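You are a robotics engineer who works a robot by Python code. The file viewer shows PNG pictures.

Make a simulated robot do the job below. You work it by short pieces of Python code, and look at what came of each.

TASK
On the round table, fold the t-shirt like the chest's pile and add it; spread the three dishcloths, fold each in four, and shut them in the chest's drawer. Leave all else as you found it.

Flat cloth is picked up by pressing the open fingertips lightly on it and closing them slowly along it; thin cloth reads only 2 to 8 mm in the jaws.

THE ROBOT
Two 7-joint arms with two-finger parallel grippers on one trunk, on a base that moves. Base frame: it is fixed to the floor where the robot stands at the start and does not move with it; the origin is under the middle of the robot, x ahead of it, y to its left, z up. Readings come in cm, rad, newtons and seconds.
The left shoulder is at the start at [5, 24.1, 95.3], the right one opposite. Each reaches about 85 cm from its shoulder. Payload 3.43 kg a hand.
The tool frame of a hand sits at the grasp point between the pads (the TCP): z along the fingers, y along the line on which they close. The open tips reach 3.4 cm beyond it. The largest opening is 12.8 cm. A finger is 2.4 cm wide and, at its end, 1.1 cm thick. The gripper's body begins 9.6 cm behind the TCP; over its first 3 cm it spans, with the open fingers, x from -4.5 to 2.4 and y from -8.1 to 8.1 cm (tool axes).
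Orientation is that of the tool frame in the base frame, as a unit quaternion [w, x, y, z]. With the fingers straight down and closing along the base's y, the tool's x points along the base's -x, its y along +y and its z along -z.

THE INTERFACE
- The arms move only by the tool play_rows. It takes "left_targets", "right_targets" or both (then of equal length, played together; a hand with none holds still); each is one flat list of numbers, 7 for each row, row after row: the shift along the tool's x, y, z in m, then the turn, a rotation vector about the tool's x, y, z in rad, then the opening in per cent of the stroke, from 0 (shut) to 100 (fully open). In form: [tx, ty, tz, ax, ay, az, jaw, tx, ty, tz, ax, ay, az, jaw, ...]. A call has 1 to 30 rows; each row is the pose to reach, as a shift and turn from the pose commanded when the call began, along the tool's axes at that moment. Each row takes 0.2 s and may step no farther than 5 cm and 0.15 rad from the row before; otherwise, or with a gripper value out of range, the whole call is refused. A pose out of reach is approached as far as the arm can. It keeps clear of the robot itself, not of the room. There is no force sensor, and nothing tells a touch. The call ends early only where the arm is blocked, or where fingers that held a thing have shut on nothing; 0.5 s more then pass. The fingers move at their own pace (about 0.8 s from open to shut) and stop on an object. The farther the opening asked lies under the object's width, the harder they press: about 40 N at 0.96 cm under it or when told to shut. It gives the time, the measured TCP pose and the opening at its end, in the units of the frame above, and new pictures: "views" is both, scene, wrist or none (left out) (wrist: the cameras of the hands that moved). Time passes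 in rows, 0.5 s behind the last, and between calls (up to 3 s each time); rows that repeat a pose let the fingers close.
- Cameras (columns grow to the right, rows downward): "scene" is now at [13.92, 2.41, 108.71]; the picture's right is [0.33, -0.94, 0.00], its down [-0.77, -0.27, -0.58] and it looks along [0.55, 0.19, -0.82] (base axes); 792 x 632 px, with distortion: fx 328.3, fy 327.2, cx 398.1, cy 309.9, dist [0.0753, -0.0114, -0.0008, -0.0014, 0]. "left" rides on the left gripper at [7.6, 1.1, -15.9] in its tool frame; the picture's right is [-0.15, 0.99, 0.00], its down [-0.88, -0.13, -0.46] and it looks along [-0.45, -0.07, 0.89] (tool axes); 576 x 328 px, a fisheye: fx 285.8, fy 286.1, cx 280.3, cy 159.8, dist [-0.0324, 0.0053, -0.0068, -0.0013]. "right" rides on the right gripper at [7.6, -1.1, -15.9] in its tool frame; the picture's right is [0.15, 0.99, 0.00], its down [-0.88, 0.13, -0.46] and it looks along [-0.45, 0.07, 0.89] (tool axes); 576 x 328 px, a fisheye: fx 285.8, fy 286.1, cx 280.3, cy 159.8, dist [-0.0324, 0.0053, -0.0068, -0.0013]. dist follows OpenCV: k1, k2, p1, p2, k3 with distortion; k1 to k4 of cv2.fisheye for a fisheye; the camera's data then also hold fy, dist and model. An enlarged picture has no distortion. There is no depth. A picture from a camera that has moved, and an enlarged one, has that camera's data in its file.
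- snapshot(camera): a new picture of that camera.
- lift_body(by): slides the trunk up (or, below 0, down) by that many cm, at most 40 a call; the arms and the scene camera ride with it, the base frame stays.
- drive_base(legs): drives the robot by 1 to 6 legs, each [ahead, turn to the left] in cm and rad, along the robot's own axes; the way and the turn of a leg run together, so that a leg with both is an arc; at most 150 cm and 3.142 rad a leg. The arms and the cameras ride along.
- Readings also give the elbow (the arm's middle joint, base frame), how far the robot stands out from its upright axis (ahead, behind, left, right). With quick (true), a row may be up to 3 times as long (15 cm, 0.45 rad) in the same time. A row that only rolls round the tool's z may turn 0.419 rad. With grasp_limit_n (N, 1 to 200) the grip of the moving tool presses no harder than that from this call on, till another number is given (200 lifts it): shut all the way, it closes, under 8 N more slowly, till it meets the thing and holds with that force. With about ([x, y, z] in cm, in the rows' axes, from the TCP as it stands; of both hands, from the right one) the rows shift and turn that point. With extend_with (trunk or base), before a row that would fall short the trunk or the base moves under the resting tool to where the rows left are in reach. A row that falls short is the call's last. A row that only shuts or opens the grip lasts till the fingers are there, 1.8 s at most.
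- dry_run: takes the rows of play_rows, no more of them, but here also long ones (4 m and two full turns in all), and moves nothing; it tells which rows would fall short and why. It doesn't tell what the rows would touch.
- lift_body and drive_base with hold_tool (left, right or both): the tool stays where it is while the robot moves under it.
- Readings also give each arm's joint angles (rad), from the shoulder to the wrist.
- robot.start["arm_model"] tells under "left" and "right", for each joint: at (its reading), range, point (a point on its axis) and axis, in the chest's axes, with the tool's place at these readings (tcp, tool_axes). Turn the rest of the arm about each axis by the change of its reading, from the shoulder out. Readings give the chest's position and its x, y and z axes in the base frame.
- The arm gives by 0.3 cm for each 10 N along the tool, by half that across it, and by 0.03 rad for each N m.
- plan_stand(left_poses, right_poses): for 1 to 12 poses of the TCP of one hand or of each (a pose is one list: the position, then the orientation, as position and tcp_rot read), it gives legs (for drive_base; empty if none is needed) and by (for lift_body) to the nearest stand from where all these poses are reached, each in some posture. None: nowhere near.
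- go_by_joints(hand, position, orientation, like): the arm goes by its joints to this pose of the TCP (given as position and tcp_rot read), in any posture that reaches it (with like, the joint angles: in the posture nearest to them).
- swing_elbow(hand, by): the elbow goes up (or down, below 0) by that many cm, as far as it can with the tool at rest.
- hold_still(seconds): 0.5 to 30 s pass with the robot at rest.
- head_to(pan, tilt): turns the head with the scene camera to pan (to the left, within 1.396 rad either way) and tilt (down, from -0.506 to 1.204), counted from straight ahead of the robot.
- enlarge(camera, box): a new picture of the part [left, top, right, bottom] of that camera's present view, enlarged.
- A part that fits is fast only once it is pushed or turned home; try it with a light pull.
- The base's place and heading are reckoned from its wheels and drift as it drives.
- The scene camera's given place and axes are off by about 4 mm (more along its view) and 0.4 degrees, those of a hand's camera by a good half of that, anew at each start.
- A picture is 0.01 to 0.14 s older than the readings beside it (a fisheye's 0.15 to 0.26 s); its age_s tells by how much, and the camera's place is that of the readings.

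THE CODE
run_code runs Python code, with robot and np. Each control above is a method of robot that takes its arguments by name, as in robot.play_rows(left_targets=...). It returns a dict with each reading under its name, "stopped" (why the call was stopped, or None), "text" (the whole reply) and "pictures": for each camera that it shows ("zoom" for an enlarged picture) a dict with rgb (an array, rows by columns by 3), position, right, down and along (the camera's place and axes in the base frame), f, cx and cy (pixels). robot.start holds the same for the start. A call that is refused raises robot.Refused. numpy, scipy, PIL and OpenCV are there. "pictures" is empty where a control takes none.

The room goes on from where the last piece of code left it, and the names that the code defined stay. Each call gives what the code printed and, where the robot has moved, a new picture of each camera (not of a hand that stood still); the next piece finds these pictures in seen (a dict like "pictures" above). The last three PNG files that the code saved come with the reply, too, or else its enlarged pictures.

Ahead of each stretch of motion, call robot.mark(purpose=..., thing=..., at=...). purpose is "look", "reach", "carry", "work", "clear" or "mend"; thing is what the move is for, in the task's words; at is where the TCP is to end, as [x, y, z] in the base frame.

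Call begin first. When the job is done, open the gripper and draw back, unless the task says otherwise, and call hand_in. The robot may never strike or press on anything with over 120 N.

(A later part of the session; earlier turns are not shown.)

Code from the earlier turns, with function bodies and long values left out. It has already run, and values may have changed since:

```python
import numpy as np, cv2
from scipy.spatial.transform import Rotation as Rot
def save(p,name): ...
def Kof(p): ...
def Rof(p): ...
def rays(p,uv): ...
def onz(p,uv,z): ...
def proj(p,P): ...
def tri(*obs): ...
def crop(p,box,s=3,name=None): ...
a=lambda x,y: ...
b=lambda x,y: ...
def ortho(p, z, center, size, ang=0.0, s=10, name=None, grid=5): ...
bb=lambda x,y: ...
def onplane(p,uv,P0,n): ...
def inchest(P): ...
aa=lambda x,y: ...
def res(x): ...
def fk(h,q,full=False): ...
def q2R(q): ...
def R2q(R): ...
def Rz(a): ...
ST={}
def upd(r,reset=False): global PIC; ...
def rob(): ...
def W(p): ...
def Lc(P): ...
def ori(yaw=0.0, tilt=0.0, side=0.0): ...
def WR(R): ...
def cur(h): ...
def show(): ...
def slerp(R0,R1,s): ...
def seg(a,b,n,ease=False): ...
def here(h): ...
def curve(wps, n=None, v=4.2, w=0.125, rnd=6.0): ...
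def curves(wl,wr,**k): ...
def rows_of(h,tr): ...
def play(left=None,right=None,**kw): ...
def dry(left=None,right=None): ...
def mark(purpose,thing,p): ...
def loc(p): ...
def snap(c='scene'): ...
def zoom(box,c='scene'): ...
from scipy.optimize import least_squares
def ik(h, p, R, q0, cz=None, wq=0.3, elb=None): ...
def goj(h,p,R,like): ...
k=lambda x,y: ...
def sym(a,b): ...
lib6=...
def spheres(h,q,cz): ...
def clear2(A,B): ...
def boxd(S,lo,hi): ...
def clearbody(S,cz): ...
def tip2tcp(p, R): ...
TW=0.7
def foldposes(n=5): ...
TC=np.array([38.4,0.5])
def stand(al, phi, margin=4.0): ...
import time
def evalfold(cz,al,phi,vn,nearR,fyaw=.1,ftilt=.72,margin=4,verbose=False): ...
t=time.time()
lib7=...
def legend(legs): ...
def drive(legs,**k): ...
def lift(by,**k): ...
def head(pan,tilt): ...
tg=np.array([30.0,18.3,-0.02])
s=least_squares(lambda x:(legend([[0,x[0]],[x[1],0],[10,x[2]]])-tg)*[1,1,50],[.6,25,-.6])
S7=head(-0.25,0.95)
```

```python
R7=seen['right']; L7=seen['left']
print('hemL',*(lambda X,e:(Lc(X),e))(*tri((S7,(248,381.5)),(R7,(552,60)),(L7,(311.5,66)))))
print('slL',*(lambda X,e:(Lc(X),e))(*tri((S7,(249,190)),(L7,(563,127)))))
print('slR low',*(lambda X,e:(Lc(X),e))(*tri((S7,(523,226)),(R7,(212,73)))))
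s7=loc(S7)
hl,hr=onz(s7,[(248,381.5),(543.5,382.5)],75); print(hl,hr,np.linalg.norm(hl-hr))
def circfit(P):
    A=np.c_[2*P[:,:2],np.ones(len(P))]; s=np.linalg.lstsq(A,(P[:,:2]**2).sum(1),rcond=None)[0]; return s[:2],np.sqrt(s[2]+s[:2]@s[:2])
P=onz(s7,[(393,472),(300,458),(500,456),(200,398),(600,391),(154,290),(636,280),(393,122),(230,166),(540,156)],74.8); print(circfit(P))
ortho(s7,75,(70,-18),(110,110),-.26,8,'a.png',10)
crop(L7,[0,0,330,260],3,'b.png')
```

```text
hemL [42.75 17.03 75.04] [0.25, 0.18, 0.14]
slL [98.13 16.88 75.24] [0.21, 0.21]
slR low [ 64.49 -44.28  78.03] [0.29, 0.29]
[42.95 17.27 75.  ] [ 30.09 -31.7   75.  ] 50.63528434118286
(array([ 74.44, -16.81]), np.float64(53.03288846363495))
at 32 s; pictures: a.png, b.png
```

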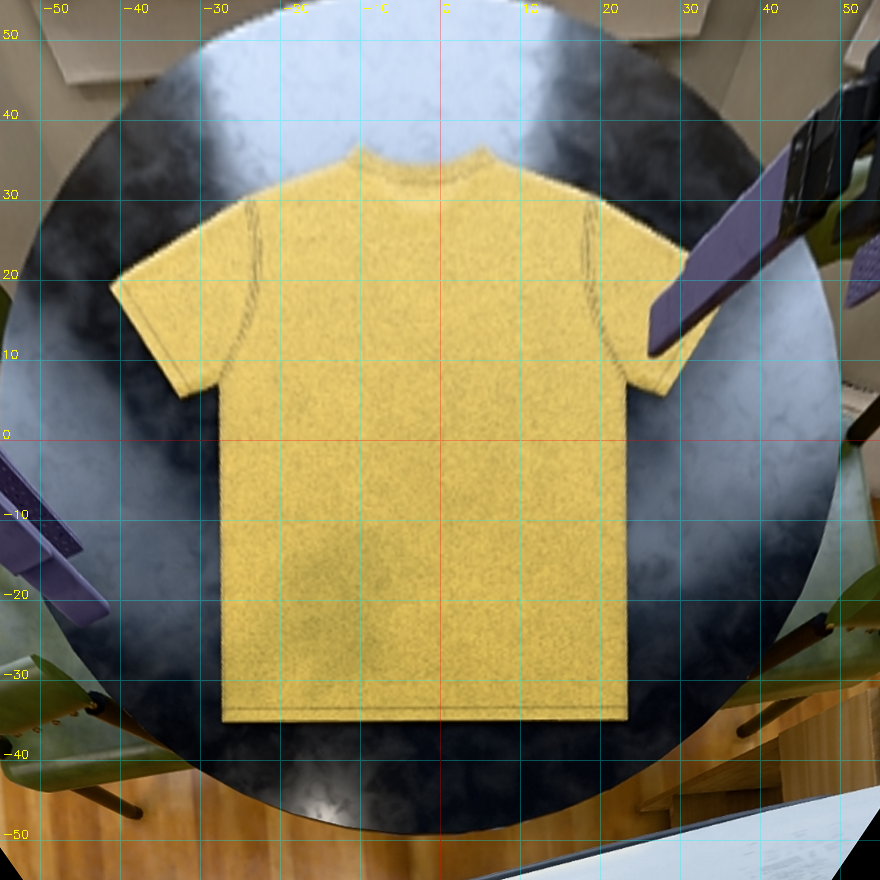

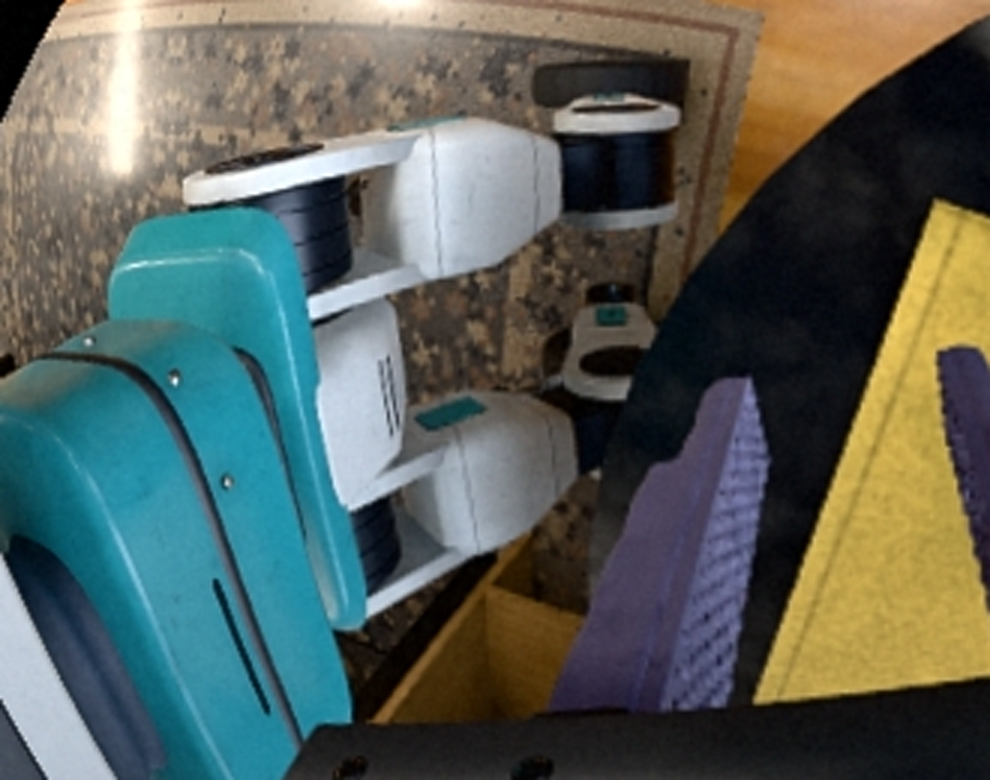

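```python
SH=W((hl+hr)/2); SA=rob()[2]+np.arctan2(-(hl-hr)[0],(hl-hr)[1])
robot.mark(purpose='reach',thing='t-shirt',at=[-23,84,94])
drive([[10,0]]); lift(-8); show()
S8=snap(); s8=loc(S8)
def sh(v,u,z): return Lc(np.r_[SH[:2],0]+Rz(SA)@np.array([v,u,z]))
def shR(R): return Rz(SA-rob()[2])@R
def insh(pl): return (W(pl)-np.r_[SH[:2],0])@Rz(SA)
print(proj(s8,[sh(0,25.3,75),sh(0,-25.3,75),sh(54,39.2,75),sh(54,-39.2,75)]))
ortho(S8,75,W(sh(35,0,75)),(100,100),SA,9,'a.png',5)
```

```text
left loc [42.03 16.09 94.05] err [0. 0. 0.] rerr 0.000 open 4.39 q [1.642, 0.658, -1.342, 1.737, 1.822, -1.862, -0.215] elb [ 30.34  41.68 109.5 ]
right loc [ 46.11 -32.88  94.04] err [0. 0. 0.] rerr 0.000 open 12.81 q [0.71, 1.154, -0.328, 2.251, 1.122, -1.674, 0.747] elb [ 14.96 -52.06  98.5 ]
t 35.4 rob [-12.08  42.31   1.41] chest z 107.25 out [51.0, 28.0, 48.0, 60.0]
[[224.57 424.83]
 [604.52 427.38]
 [235.94 184.69]
 [582.05 185.62]]
at 35 s; pictures: scene, right, left, a.png
```

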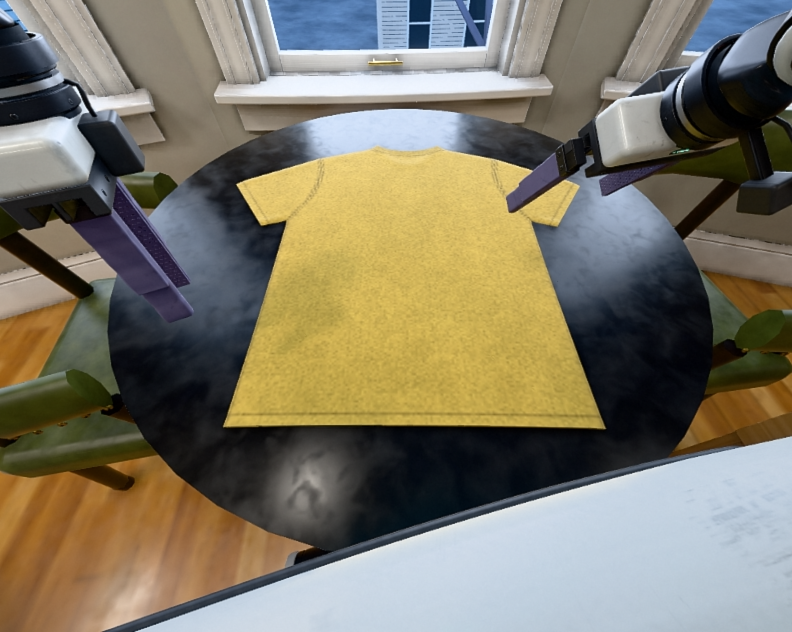

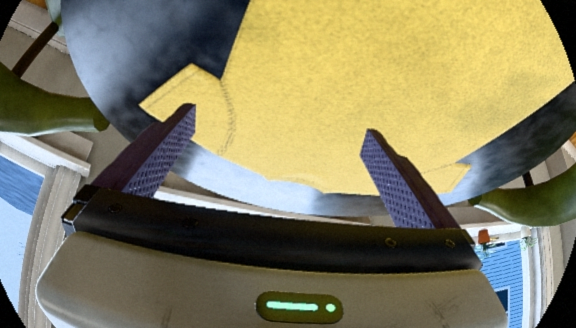

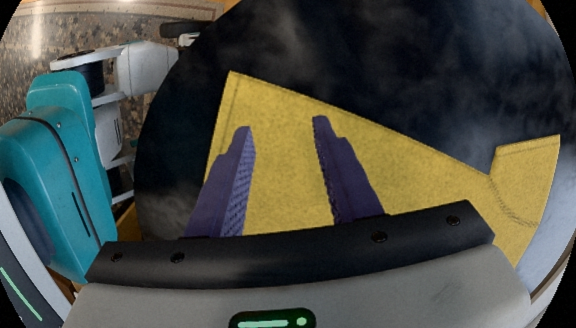

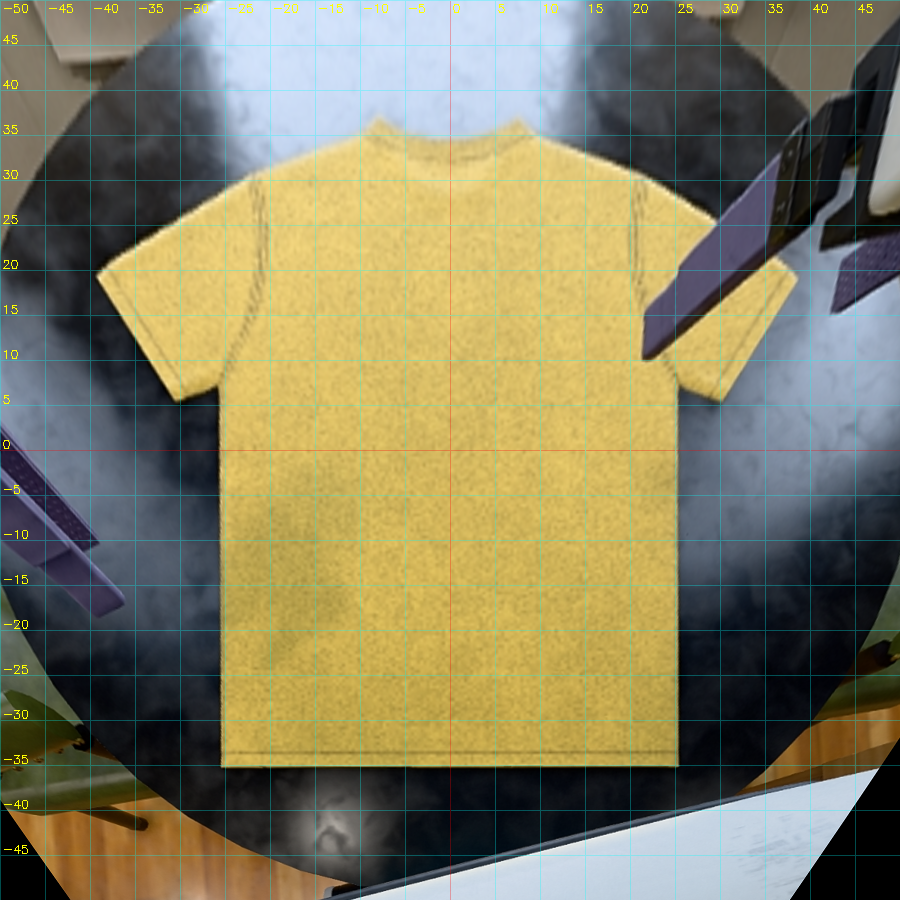

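```python
Zf=zoom([110,220,230,330]); 
P=np.array(ST['left_position']); R=q2R(ST['left_tcp_rot']); im=np.array(Zf['rgb']).copy(); o=ST['left_opening']/2
for sg in(1,-1):
  for y in(o,o+1.1):
    pts=proj(Zf,[P+R@np.array([x,sg*y,z]) for x,z in[(-1.2,-2),(-1.2,3.4),(1.2,3.4),(1.2,-2)]])
    cv2.polylines(im,[pts.round().astype(np.int32)],False,(0,255,0),1)
save(im,'a.png')
def TP(v,u,z,R,j): R=shR(R); return (tip2tcp(sh(v,u,z),R),R,j)
JO=4.6/12.8*100
RF=ori(.0,.72); RN0=ori(-np.pi/2,.55)
preR=TP(53.7,-35.3,78,RF,JO); preL=TP(3.9,-23.2,78,RN0,JO)
tl,trr=curves([here('left'),TP(5,-15,85,RN0,JO),preL],[here('right'),TP(51,-35,84,RF,JO),preR])
def sidefold(sg,n=22,zt=75.):
    F=[];N=[]
    for s in np.linspace(0,1,n+1)[1:]:
        s=.6*s+.4*(3*s*s-2*s**3); a=np.pi*s
        F.append(TP(53.7,sg*(13.1+19.9*np.cos(a)),zt+19*np.sin(a)+2.0*s,ori(-sg*.1*s,.72),0))
        N.append(TP(5.5,sg*(14.7+8.5*np.cos(a)),zt+8.3*np.sin(a)+1.5*s,ori(sg*np.pi/2,.55+.27*s),0))
    return F,N
F,N=sidefold(-1)
print(len(tl)); r=dry(left=tl[2::3]+[tl[-1]]+N,right=trr[2::3]+[trr[-1]]+F)
```

```text
14
left hand would fall short: row 5, 6 (row 5: the arm would meet the robot's body; short by 0.5 cm and 0.0 rad; another posture of the arm reaches the last pose; with extend_with the robot looks for a place from which the rows are in reach)
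at 35 s; pictures: scene, a.png
```

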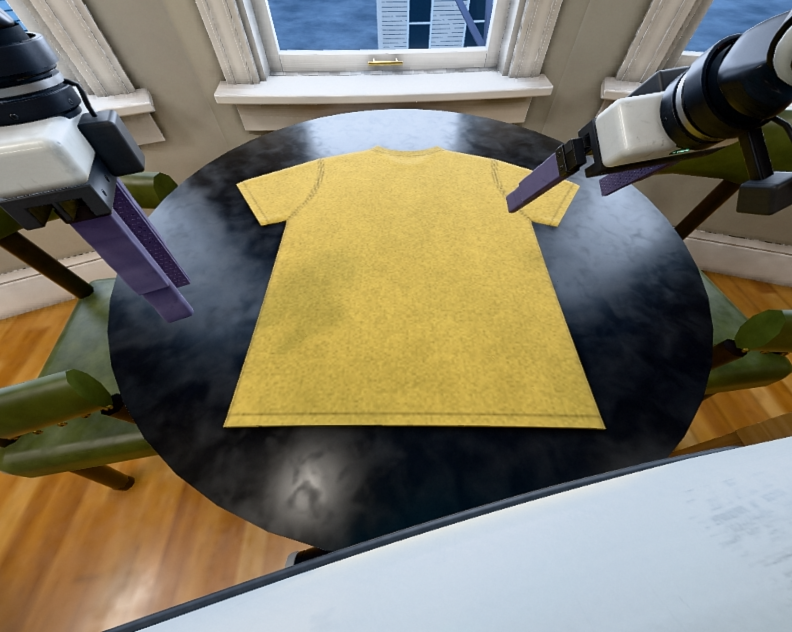

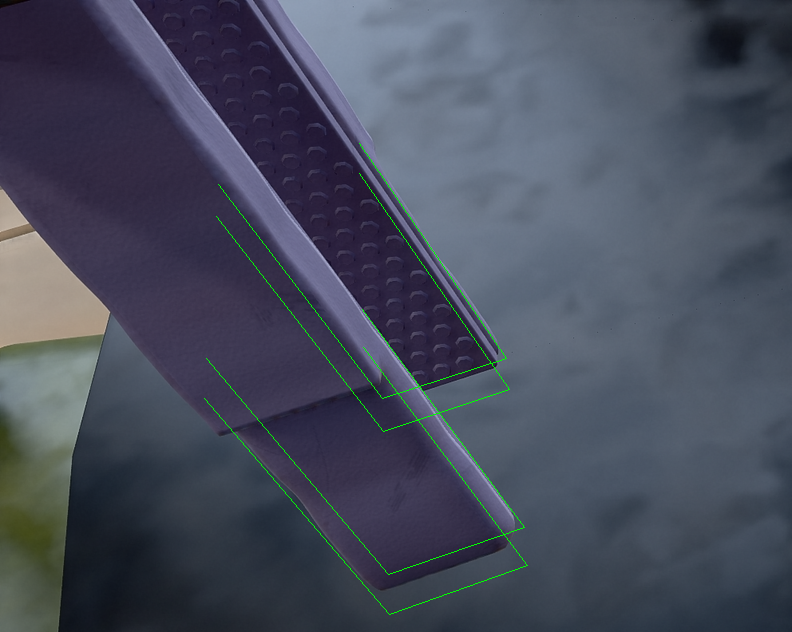

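```python
lib8='''
def tip2tcp(p,R):
    # TCP for which the low end of the fingertips is at p
    s=np.clip(R[2,0]/0.15,-1,1)
    return np.array(p,float)-R[:,2]*3.4+R[:,0]*1.15*s+np.array([0,0,(1-abs(s))*abs(R[2,0])*1.15])
'''
open('lib.py','a').write(lib8); exec(lib8)
def sidefold(sg,n=22,zt=75.,t0=.55,y0=np.pi/2,tf=.55):
    F=[];N=[]
    for s in np.linspace(0,1,n+1)[1:]:
        s=.6*s+.4*(3*s*s-2*s**3); a=np.pi*s
        F.append(TP(53.7,sg*(13.1+19.9*np.cos(a)),zt+19*np.sin(a)+2.0*s,ori(-sg*.1*s,tf+(.75-tf)*s),0))
        N.append(TP(5.5,sg*(14.7+8.5*np.cos(a)),zt+8.3*np.sin(a)+1.5*s,ori(sg*(y0+(np.pi/2-y0)*s),t0+(.82-t0)*s),0))
    return F,N
for t0,y0,tf in((.55,1.57,.55),(.65,1.57,.6),(.55,1.75,.65),(.45,1.8,.5),(.55,1.4,.55)):
    RF=ori(.0,tf); RN0=ori(-y0,t0)
    preR=TP(53.7,-35.3,78,RF,JO); preL=TP(3.9,-23.2,78,RN0,JO)
    tl,trr=curves([here('left'),TP(5,-15,85,RN0,JO),preL],[here('right'),TP(51,-35,84,RF,JO),preR])
    F,N=sidefold(-1,t0=t0,y0=y0,tf=tf)
    print(t0,y0,tf); r=dry(left=tl[2::3]+[tl[-1],TP(3.9,-23.2,74.6,RN0,JO)]+N,right=trr[2::3]+[trr[-1],TP(53.7,-35.3,74.6,RF,JO)]+F)
```

```text
0.55 1.57 0.55
left hand would fall short: row 5, 6, 7, 8, 9 (row 5: the arm would meet the robot's body; short by 1.7 cm and 0.0 rad; another posture of the arm reaches the last pose; with extend_with the robot looks for a place from which the rows are in reach)
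0.65 1.57 0.6
every row is in reach
0.55 1.75 0.65
left hand would fall short: row 5, 6, 7, 8, 9, 10 (row 5: the arm would meet the robot's body; short by 2.5 cm and 0.0 rad; another posture of the arm reaches the last pose; with extend_with the robot looks for a place from which the rows are in reach)
0.45 1.8 0.5
left hand would fall short: row 5, 6, 7, 8, 9, 10, 11, 12 (row 5: the arm would meet the robot's body; short by 5.9 cm and 0.0 rad; another posture of the arm reaches the last pose; with extend_with the robot looks for a place from which the rows are in reach)
0.55 1.4 0.55
left hand would fall short: row 5, 6, 7, 8, 9 (row 5: the arm would meet the robot's body; short by 1.9 cm and 0.0 rad; another posture of the arm reaches the last pose; with extend_with the robot looks for a place from which the rows are in reach)
at 35 s; pictures: scene
```

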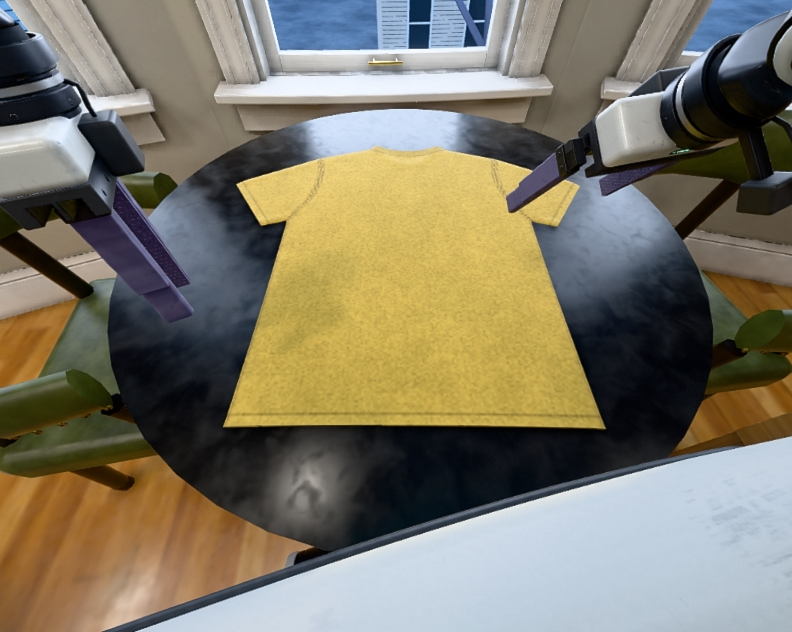

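```python
RF=ori(0,.6); RN0=ori(-np.pi/2,.67)
preR=TP(53.9,-35.2,76.6,RF,JO); preL=TP(3.9,-23.1,76.6,RN0,JO)
tl,trr=curves([here('left'),TP(5,-18,82,RN0,JO),preL],[here('right'),TP(52,-35,82,RF,JO),preR])
mark('reach','t-shirt',preR[0])
r=play(left=tl,right=trr); show()
def zat(P,half=45,c='scene'):
    p=snap(c); uv=proj(p,W(P)); H,Wd=p['rgb'].shape[:2]; hh=half*H/Wd
    x=np.clip(uv[0],half,Wd-half); y=np.clip(uv[1],hh,H-hh)
    return zoom([x-half,y-hh,x+half,y+hh],c)
Za=zat(sh(53.7,-35,76),40); save(Za,'a.png'); Zb=zat(sh(4,-23,76),60); save(Zb,'b.png')
```

```text
left loc [ 25.   -29.26  79.96] err [ 0.05 -0.01 -0.02] rerr 0.006 open 4.39 q [1.251, -0.25, -1.6, 1.529, 1.299, -0.937, -0.058] elb [32.86 14.74 98.  ]
right loc [ 69.1  -54.42  79.96] err [ 0.   -0.02 -0.1 ] rerr 0.002 open 4.6 q [1.077, 0.695, -0.536, 0.717, 0.78, -1.094, 0.028] elb [ 27.38 -42.97  97.2 ]
t 39.0 rob [-12.08  42.31   1.41] chest z 107.26 out [73.0, 28.0, 30.0, 60.0]
at 39 s; pictures: scene, right, left, a.png, b.png
```

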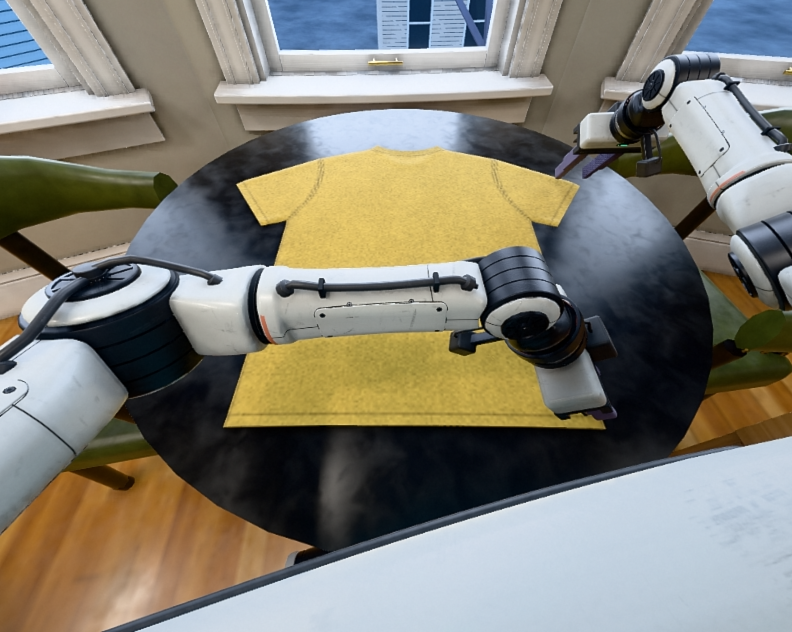

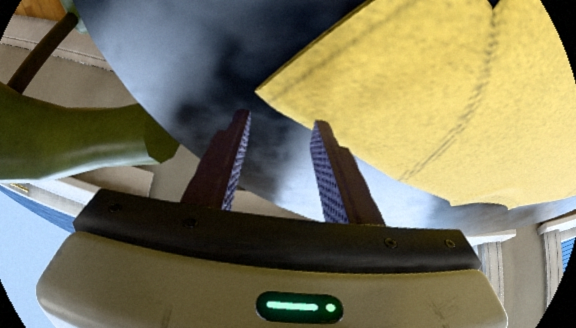

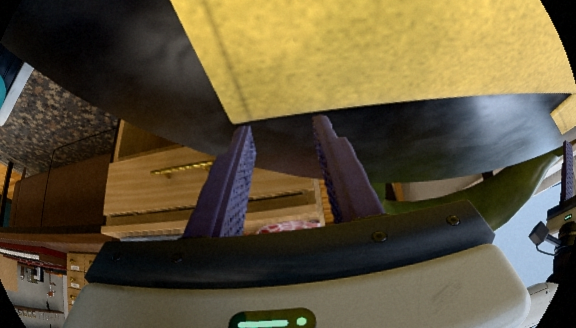

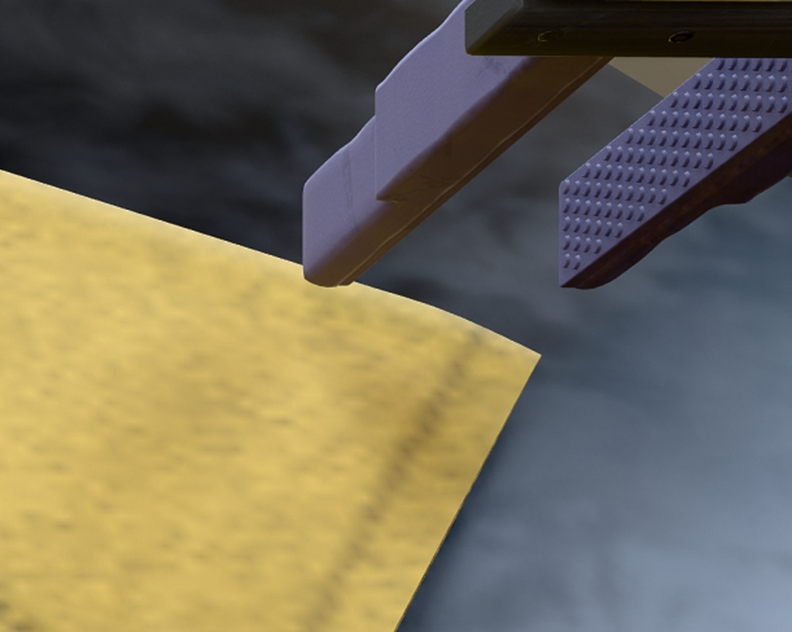

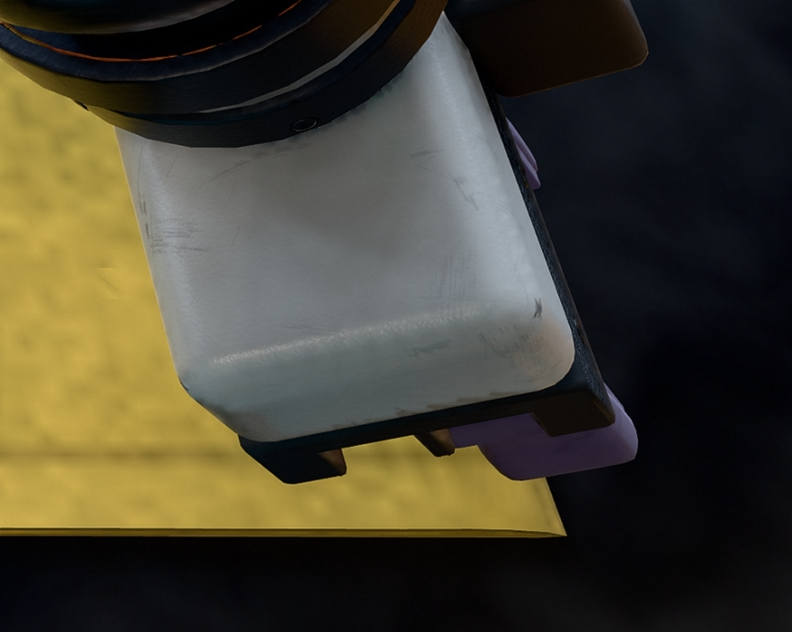

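```python
Zr=zoom([220,60,340,140],'right'); Zl=zoom([210,80,350,160],'left'); save(Zr,'a.png'); save(Zl,'b.png')
X,e=tri((Za,(541,355)),(seen['right'],(254.5,92))); print(insh(Lc(X)),e)
X,e=tri((Zb,(567,536)),(seen['left'],(232.5,123.5))); print(insh(Lc(X)),e)
for z in(74.6,75,75.4): print(z,insh(Lc(onz(Za,(541,355),z))),insh(Lc(onz(seen['right'],(254.5,92),z))),insh(Lc(onz(Zb,(567,536),z))),insh(Lc(onz(seen['left'],(232.5,123.5),z))))
def tipsof(h):
    P=np.array(ST[h+'_position']); R=q2R(ST[h+'_tcp_rot']); o=ST[h+'_opening']/2
    return np.array([P+R@np.array([1.15,sg*o,3.4]) for sg in(-1,1)])
print(proj(Za,tipsof('right')),proj(Zr,tipsof('right')),proj(Zl,tipsof('left')))
```

```text
[ 51.61 -37.37  76.48] [0.08, 0.08]
[ -0.1  -25.52  74.91] [0.08, 0.08]
74.6 [ 54.53 -39.07  74.6 ] [ 53.62 -37.54  74.6 ] [ -0.07 -25.64  74.6 ] [ -0.19 -26.1   74.6 ]
75 [ 53.94 -38.72  75.  ] [ 53.17 -37.5   75.  ] [ -0.19 -25.4   75.  ] [ -0.03 -25.49  75.  ]
75.4 [ 53.35 -38.36  75.4 ] [ 52.72 -37.47  75.4 ] [ -0.31 -25.16  75.4 ] [  0.13 -24.88  75.4 ]
[[517.97 297.59]
 [316.05 297.03]] [[155.2  364.23]
 [444.04 405.19]] [[162.06 300.46]
 [401.91 266.4 ]]
at 39 s; pictures: a.png, b.png
```

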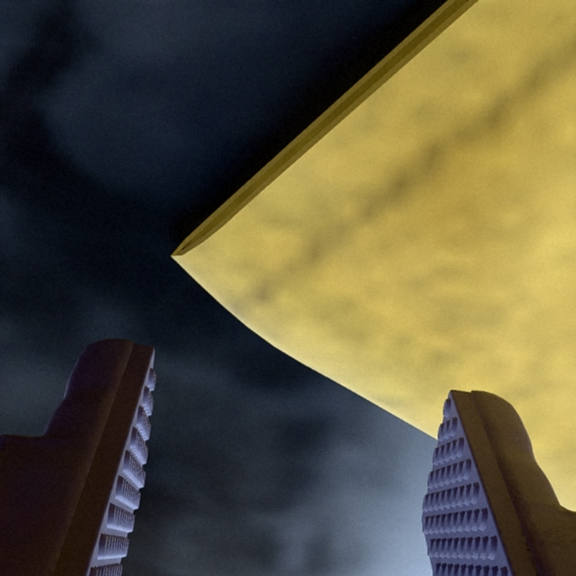

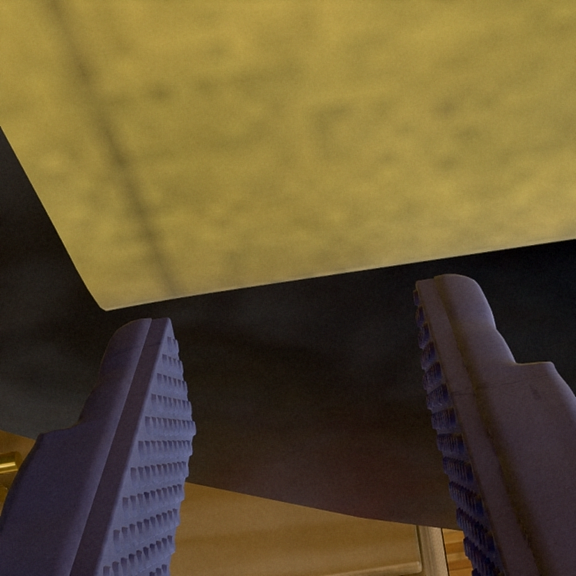

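```python
lib9='''
CAL={'scene':np.zeros(6),'left':np.zeros(6),'right':np.zeros(6)}; OBS={'scene':[],'left':[],'right':[]}
def fixed(p,c='scene',x=None):
    x=CAL[c] if x is None else x; q=dict(p); R=Rof(p)
    q['position']=np.array(p['position'])+x[:3]@R; R2=Rot.from_rotvec(x[3:]).as_matrix().T@R
    q['right'],q['down'],q['along']=R2; return q
def calib(c='scene'):
    k=1 if c=='scene' else .6
    def f(x):
        e=[x/(k*np.array([.3,.3,.5,.006,.006,.006]))]
        for p,P,uv,sd in OBS[c]:
            q=fixed(p,c,x); d=rays(q,uv)[0]; v=P-q['position']; e.append((v-d*(v@d))/sd)
        return np.concatenate(e)
    s=least_squares(f,np.zeros(6)); CAL[c]=s.x; print(c,s.x[:3],(s.x[3:]*57.3),'res',s.fun[6:].round(1))
def tipsof(h,x=1.15):
    P=np.array(ST[h+'_position']); R=q2R(ST[h+'_tcp_rot']); o=ST[h+'_opening']/2
    return np.array([P+R@np.array([x,sg*o,3.4]) for sg in(-1,1)])
'''
open('lib.py','a').write(lib9); exec(lib9)
print(Za['along'],S8['along'],Za['position'],S8['position'])
t=tipsof('right',1.2); t2=tipsof('right',-1.2)
OBS['scene']+=[(Za,t[0],(560,287),.12),(Za,t[1],(353,283),.12),(Za,t2[0],(559,184),.12)]
# Zf: left hand at the earlier pose (P,R,o still hold it)
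OBS['scene']+=[(Zf,P+R@np.array([-1.2,o,3.4]),(497,365),.12),(Zf,P+R@np.array([-1.2,-o,3.4]),(515,519),.12)]
print(proj(Zf,[P+R@np.array([x,y,3.4]) for x in(-1.2,1.2) for y in(o,-o)]))
calib('scene')
OBS['right']+=[(Zr,t[0],(154,347),.05),(Zr,t[1],(451,391),.05)]; calib('right')
t=tipsof('left',1.2); OBS['left']+=[(Zl,t[0],(168,319),.05),(Zl,t[1],(416,280),.05)]; calib('left')
X,e=tri((fixed(Za),(541,355)),(fixed(Zr,'right'),(171,256))); print(insh(Lc(X)),e)
X,e=tri((fixed(Zb),(567,536)),(fixed(Zl,'left'),(105,311))); print(insh(Lc(X)),e)
print([insh(Lc(x)) for x in onz(fixed(S8),[(223.5,428),(605.5,429.5),(236.5,184.5),(579.5,185.5)],75)])
```

```text
[ 0.23  0.54 -0.81] [ 0.23  0.54 -0.81] [ -8.18  55.85 120.67] [ -8.19  55.83 120.66]
[[509.49 389.21]
 [523.59 526.71]
 [383.11 431.06]
 [387.62 574.24]]
scene [-0.06  0.07  0.67] [-0.11 -0.18 -0.35] res [-0.2  0.2 -0.   0.1 -0.3 -0.3 -0.1  0.4  0.3  0.1 -0.9 -1.   0.1  0.8  0.7]
right [-0.03  0.13  0.3 ] [-0.06 -0.01 -0.02] res [-0.4  0.4  0.3  0.5 -0.2 -0.2]
left [-0.16 -0.31  0.26] [ 0.14 -0.08  0.03] res [-0.   0.9 -0.8 -0.1 -1.1  0.3]
[ 53.16 -37.47  75.21] [0.01, 0.01]
[  0.08 -24.95  75.02] [0.02, 0.02]
[array([-0.5 , 25.08, 75.  ]), array([ -0.01, -24.87,  75.  ]), array([52.95, 38.94, 75.  ]), array([ 53.58, -37.61,  75.  ])]
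at 39 s; pictures: none, as the robot has not moved
```

```python
SH=W(sh(-0.22,0.1,75)); SA+=0.0098
Ld=TP(3.7,-22.8,74.75,RN0,JO); Rd=TP(53.2,-34.6,74.75,RF,JO)
mark('reach','t-shirt',Rd[0])
r=play(left=seg(here('left'),Ld,4),right=seg(here('right'),Rd,4)); show()
Zr=zoom([220,60,340,140],'right'); Zl=zoom([210,80,350,160],'left'); save(np.hstack([Zr['rgb'],Zl['rgb']]),'a.png')
```

```text
left loc [ 24.88 -28.87  78.55] err [ 0.02 -0.09  0.42] rerr 0.011 open 4.39 q [1.222, -0.23, -1.627, 1.539, 1.264, -0.908, -0.049] elb [32.69 15.21 97.  ]
right loc [ 68.9  -53.07  78.68] err [0.07 0.01 0.47] rerr 0.010 open 4.6 q [1.018, 0.698, -0.531, 0.784, 0.775, -1.077, 0.072] elb [ 26.69 -43.08  95.9 ]
t 40.3 rob [-12.08  42.31   1.41] chest z 107.29 out [72.0, 28.0, 30.0, 59.0]
at 40 s; pictures: scene, right, left, a.png
```

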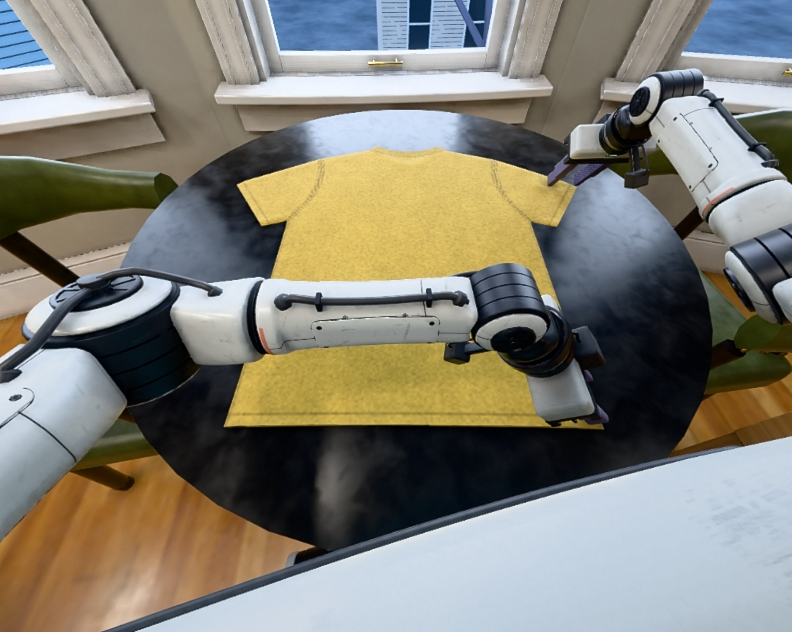

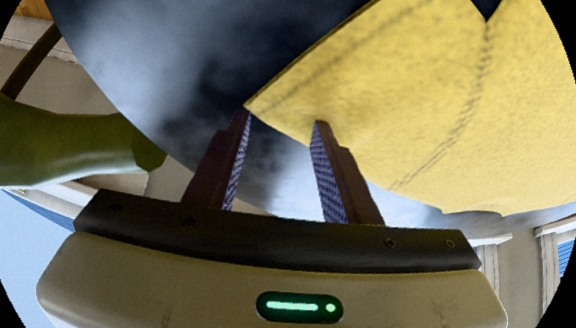

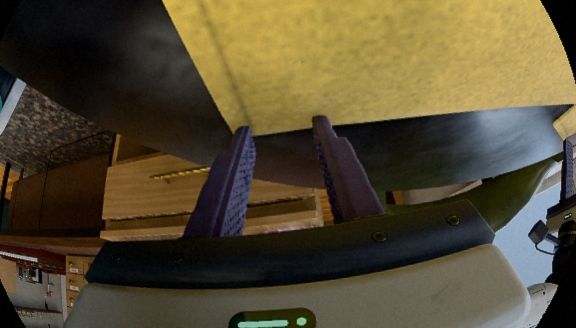

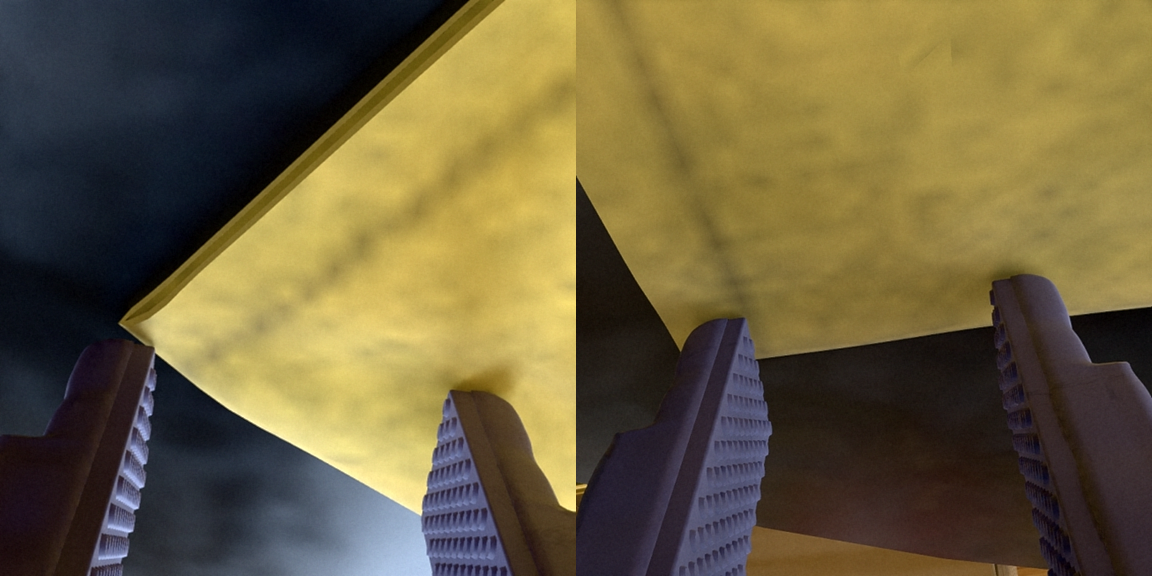

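```python
mark('work','t-shirt',sh(52.5,-31.8,78))
Ld=TP(3.7,-22.8,74.95,RN0,JO); Rd=TP(52.4,-33.9,74.95,RF,JO)
trr=[TP(53.1,-34.5,75.9,RF,JO),TP(52.4,-33.9,75.9,RF,JO),Rd,Rd]; tl=[Ld]*4
ops=[4.1,3.6,3.1,2.6,2.1,1.6,1.25,0,0,0,0]
for i,o_ in enumerate(ops):
    d=(4.6-max(o_,0.7))/2
    tl.append(TP(3.7+d,-22.8,74.95,RN0,o_/12.8*100)); trr.append(TP(52.4,-33.9+d,74.95,RF,o_/12.8*100))
r=play(left=tl,right=trr); show()
def hz(name='a.png',box=[200,40,380,160]):
    Zr=zoom(box,'right'); Zl=zoom(box,'left'); save(np.hstack([Zl['rgb'],Zr['rgb']]),name); return Zl,Zr
hz(); Za=zat(sh(53.7,-33,76),40); save(Za,'b.png')
```

```text
left loc [ 26.65 -29.25  78.58] err [-0.1  -0.01  0.25] rerr 0.005 open 0.44 q [1.225, -0.239, -1.604, 1.473, 1.314, -0.916, -0.131] elb [32.72 15.02 97.1 ]
right loc [ 68.71 -50.32  78.71] err [ 0.02 -0.    0.3 ] rerr 0.007 open 0.37 q [0.974, 0.698, -0.534, 0.902, 0.744, -1.124, 0.166] elb [ 26.18 -43.06  95.  ]
t 43.3 rob [-12.08  42.31   1.41] chest z 107.27 out [72.0, 28.0, 30.0, 56.0]
at 43 s; pictures: scene, right, left, a.png, b.png
```

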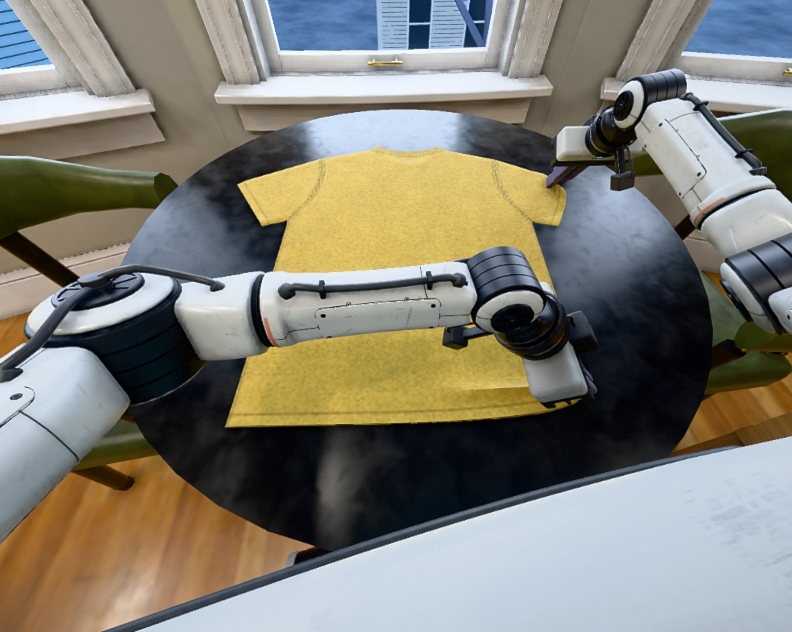

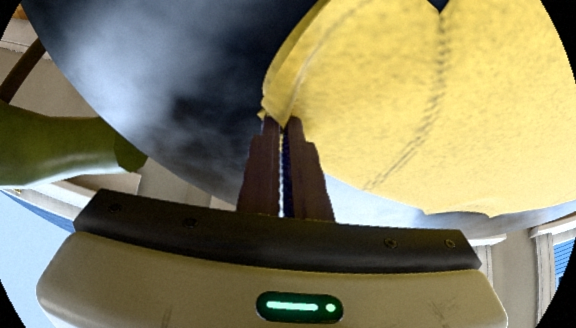

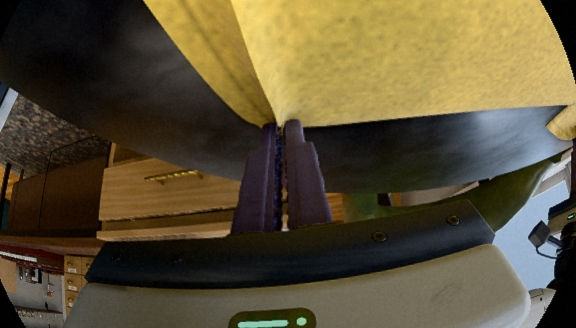

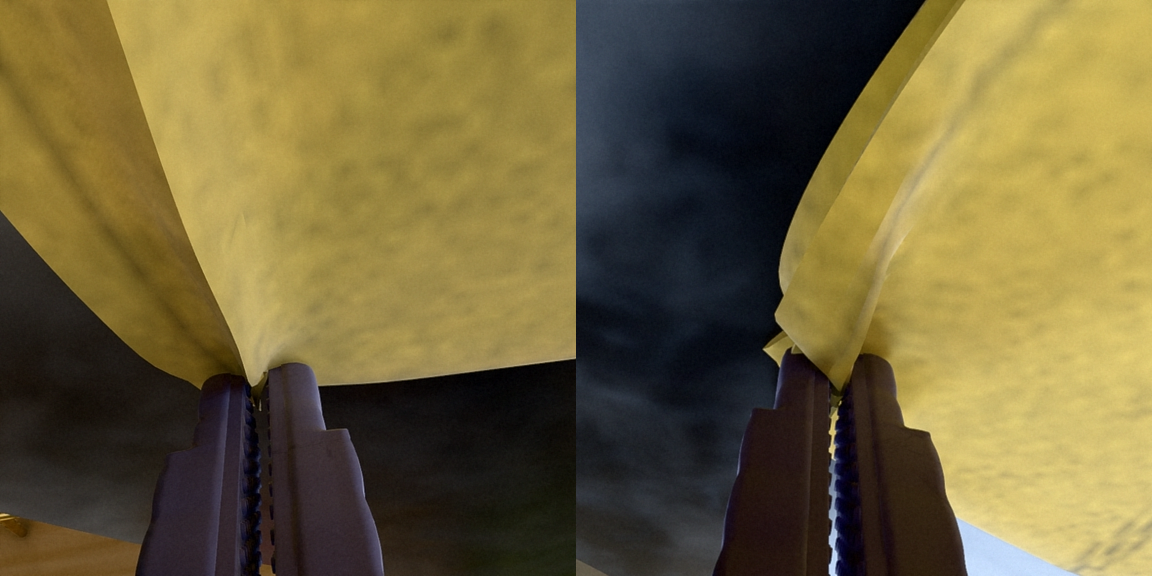

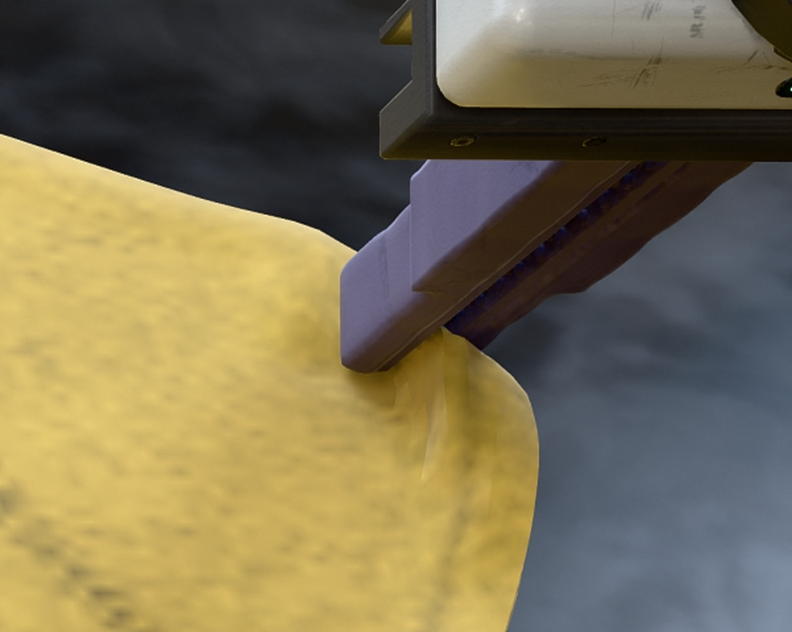

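```python
def sidefold(sg,n=22,zt=75.2,t0=.67,tf=.6,uf=(31.9,-2.7),un=(22.8,6.5),vf=52.4,vn=5.65,zf=2.0,zn=1.5,yf=.1):
    F=[];N=[]
    for s in np.linspace(0,1,n+1)[1:]:
        s=.6*s+.4*(3*s*s-2*s**3); a=np.pi*s
        cf,rf=(uf[0]+uf[1])/2,(uf[0]-uf[1])/2; cn,rn=(un[0]+un[1])/2,(un[0]-un[1])/2
        F.append(TP(vf,sg*(cf+rf*np.cos(a)),zt+.92*rf*np.sin(a)+zf*s,ori(-sg*yf*s,tf+(.72-tf)*s),0))
        N.append(TP(vn,sg*(cn+rn*np.cos(a)),zt+.98*rn*np.sin(a)+zn*s,ori(sg*np.pi/2,t0+(.82-t0)*s),0))
    return F,N
F,N=sidefold(-1); dry(left=N,right=F)
mark('work','t-shirt',F[-1][0])
r=play(left=N[:12],right=F[:12]); show()
```

```text
every row is in reach
left loc [ 29.14 -19.73  87.18] err [ 0.02 -0.02  0.01] rerr 0.002 open 0.44 q [1.311, 0.105, -1.429, 1.845, 1.44, -0.998, -0.134] elb [34.86 25.59 99.6 ]
right loc [ 73.31 -30.6   95.39] err [-0.03  0.02  0.01] rerr 0.002 open 0.37 q [1.292, 0.424, -0.674, 1.063, 0.574, -1.473, 0.464] elb [ 33.07 -35.57 100.9 ]
t 46.2 rob [-12.08  42.31   1.41] chest z 107.36 out [76.0, 28.0, 31.0, 43.0]
at 46 s; pictures: scene, right, left
```

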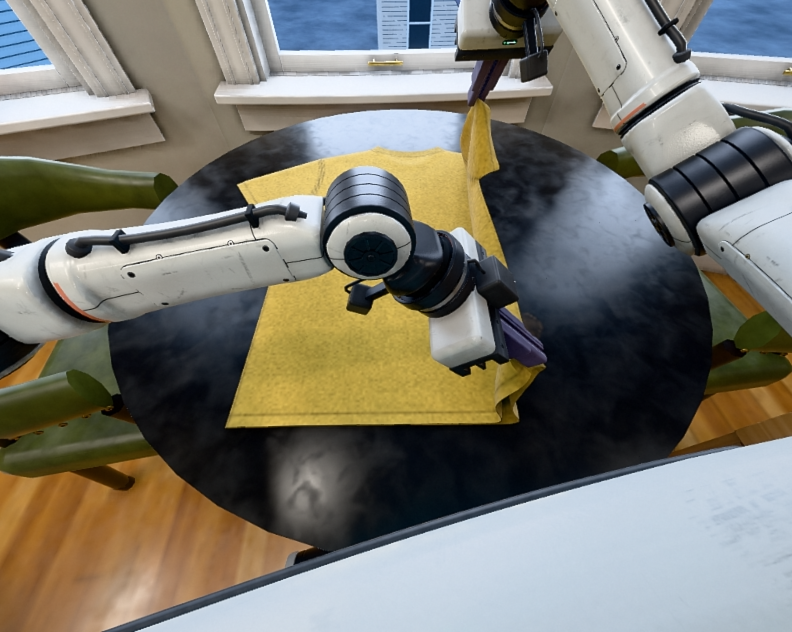

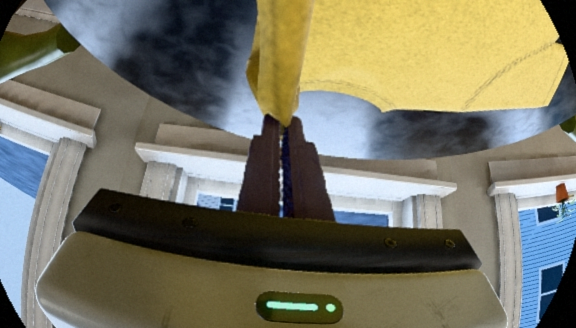

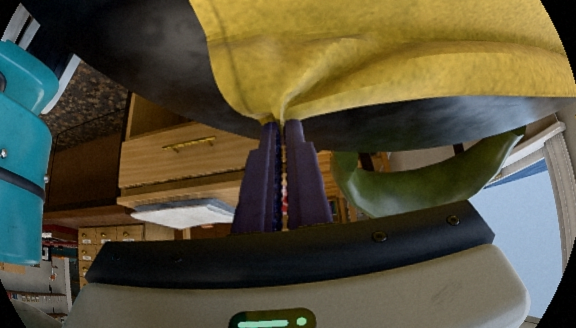

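```python
r=play(left=N[12:],right=F[12:]); show()
def oshirt(name='a.png',z=75.8,s=10,size=(90,90),c=(35,0)):
    p=fixed(snap()); return ortho(p,z,W(sh(c[0],c[1],75)),size,SA,s,name,5)
oshirt();
```

```text
left loc [ 30.8  -12.97  79.86] err [-0.   -0.02 -0.  ] rerr 0.005 open 0.44 q [1.133, 0.368, -1.487, 1.925, 1.44, -0.86, -0.384] elb [31.65 33.58 94.9 ]
right loc [ 76.63 -16.7   80.47] err [ 0.02  0.02 -0.04] rerr 0.005 open 0.37 q [1.152, 0.124, -0.838, 0.787, 0.368, -1.108, 0.679] elb [ 33.81 -26.34  95.9 ]
t 49.8 rob [-12.08  42.31   1.41] chest z 107.3 out [80.0, 28.0, 39.0, 34.0]
at 50 s; pictures: scene, right, left, a.png
```

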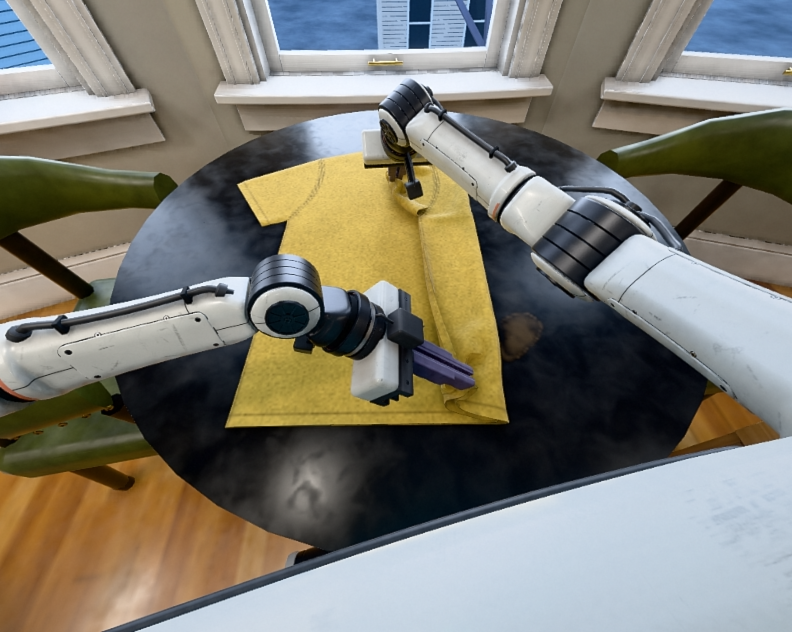

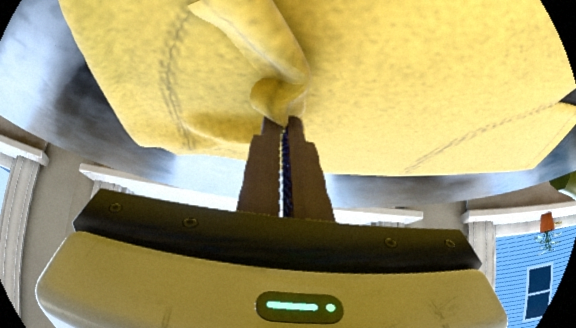

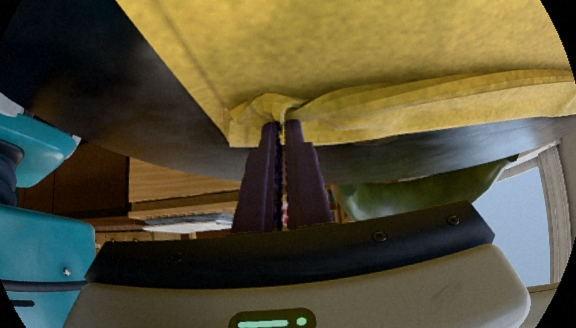

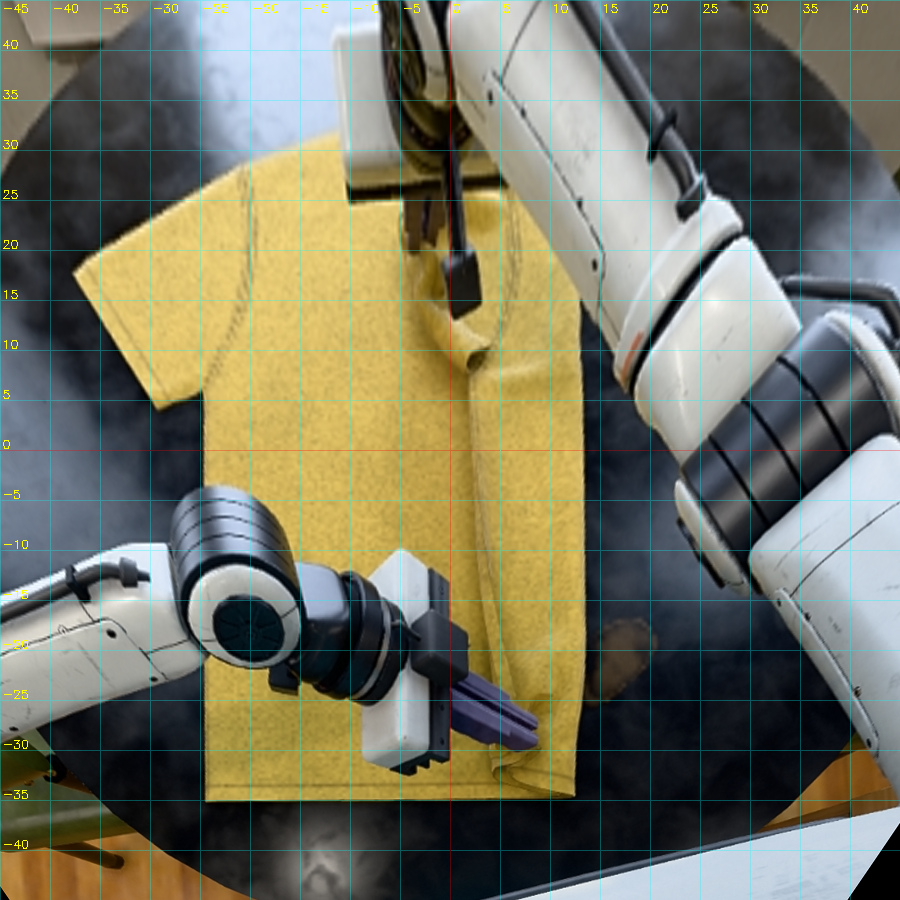

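```python
RFe=ori(.1,.72); RNe=ori(-np.pi/2,.82); J3=3.2/12.8*100
mark('clear','t-shirt',sh(45,-10,88))
trr=[TP(52.4,2.9,77.4,RFe,J3),TP(52.4,3.3,77.6,RFe,J3),TP(52.4,4.2,77.8,RFe,J3),TP(52.2,5.5,78.3,RFe,J3),TP(52,6.5,79.5,RFe,J3),TP(51,6.5,82,RFe,J3),TP(49,5,85,RFe,J3)]
tl=[TP(5.65,-6.4,76.8,RNe,J3),TP(5.65,-6,77,RNe,J3),TP(5.65,-5,77.2,RNe,J3),TP(5.65,-3.5,77.6,RNe,J3),TP(5.65,-2,79,RNe,J3),TP(6,0,81.5,RNe,J3),TP(7,2,84.5,RNe,J3)]
r=play(left=tl,right=trr); show(); oshirt();
```

```text
left loc [34.2  -5.01 87.64] err [ 0.05  0.01 -0.02] rerr 0.004 open 3.22 q [1.251, 0.606, -1.332, 2.016, 1.751, -0.998, -0.541] elb [30.16 40.33 99.4 ]
right loc [ 73.86 -13.62  88.31] err [-0.01  0.05 -0.  ] rerr 0.003 open 3.15 q [1.197, 0.141, -0.813, 1.035, 0.368, -1.372, 0.731] elb [ 34.2  -26.88  97.3 ]
t 51.7 rob [-12.08  42.31   1.41] chest z 107.31 out [77.0, 28.0, 46.0, 34.0]
at 52 s; pictures: scene, right, left, a.png
```

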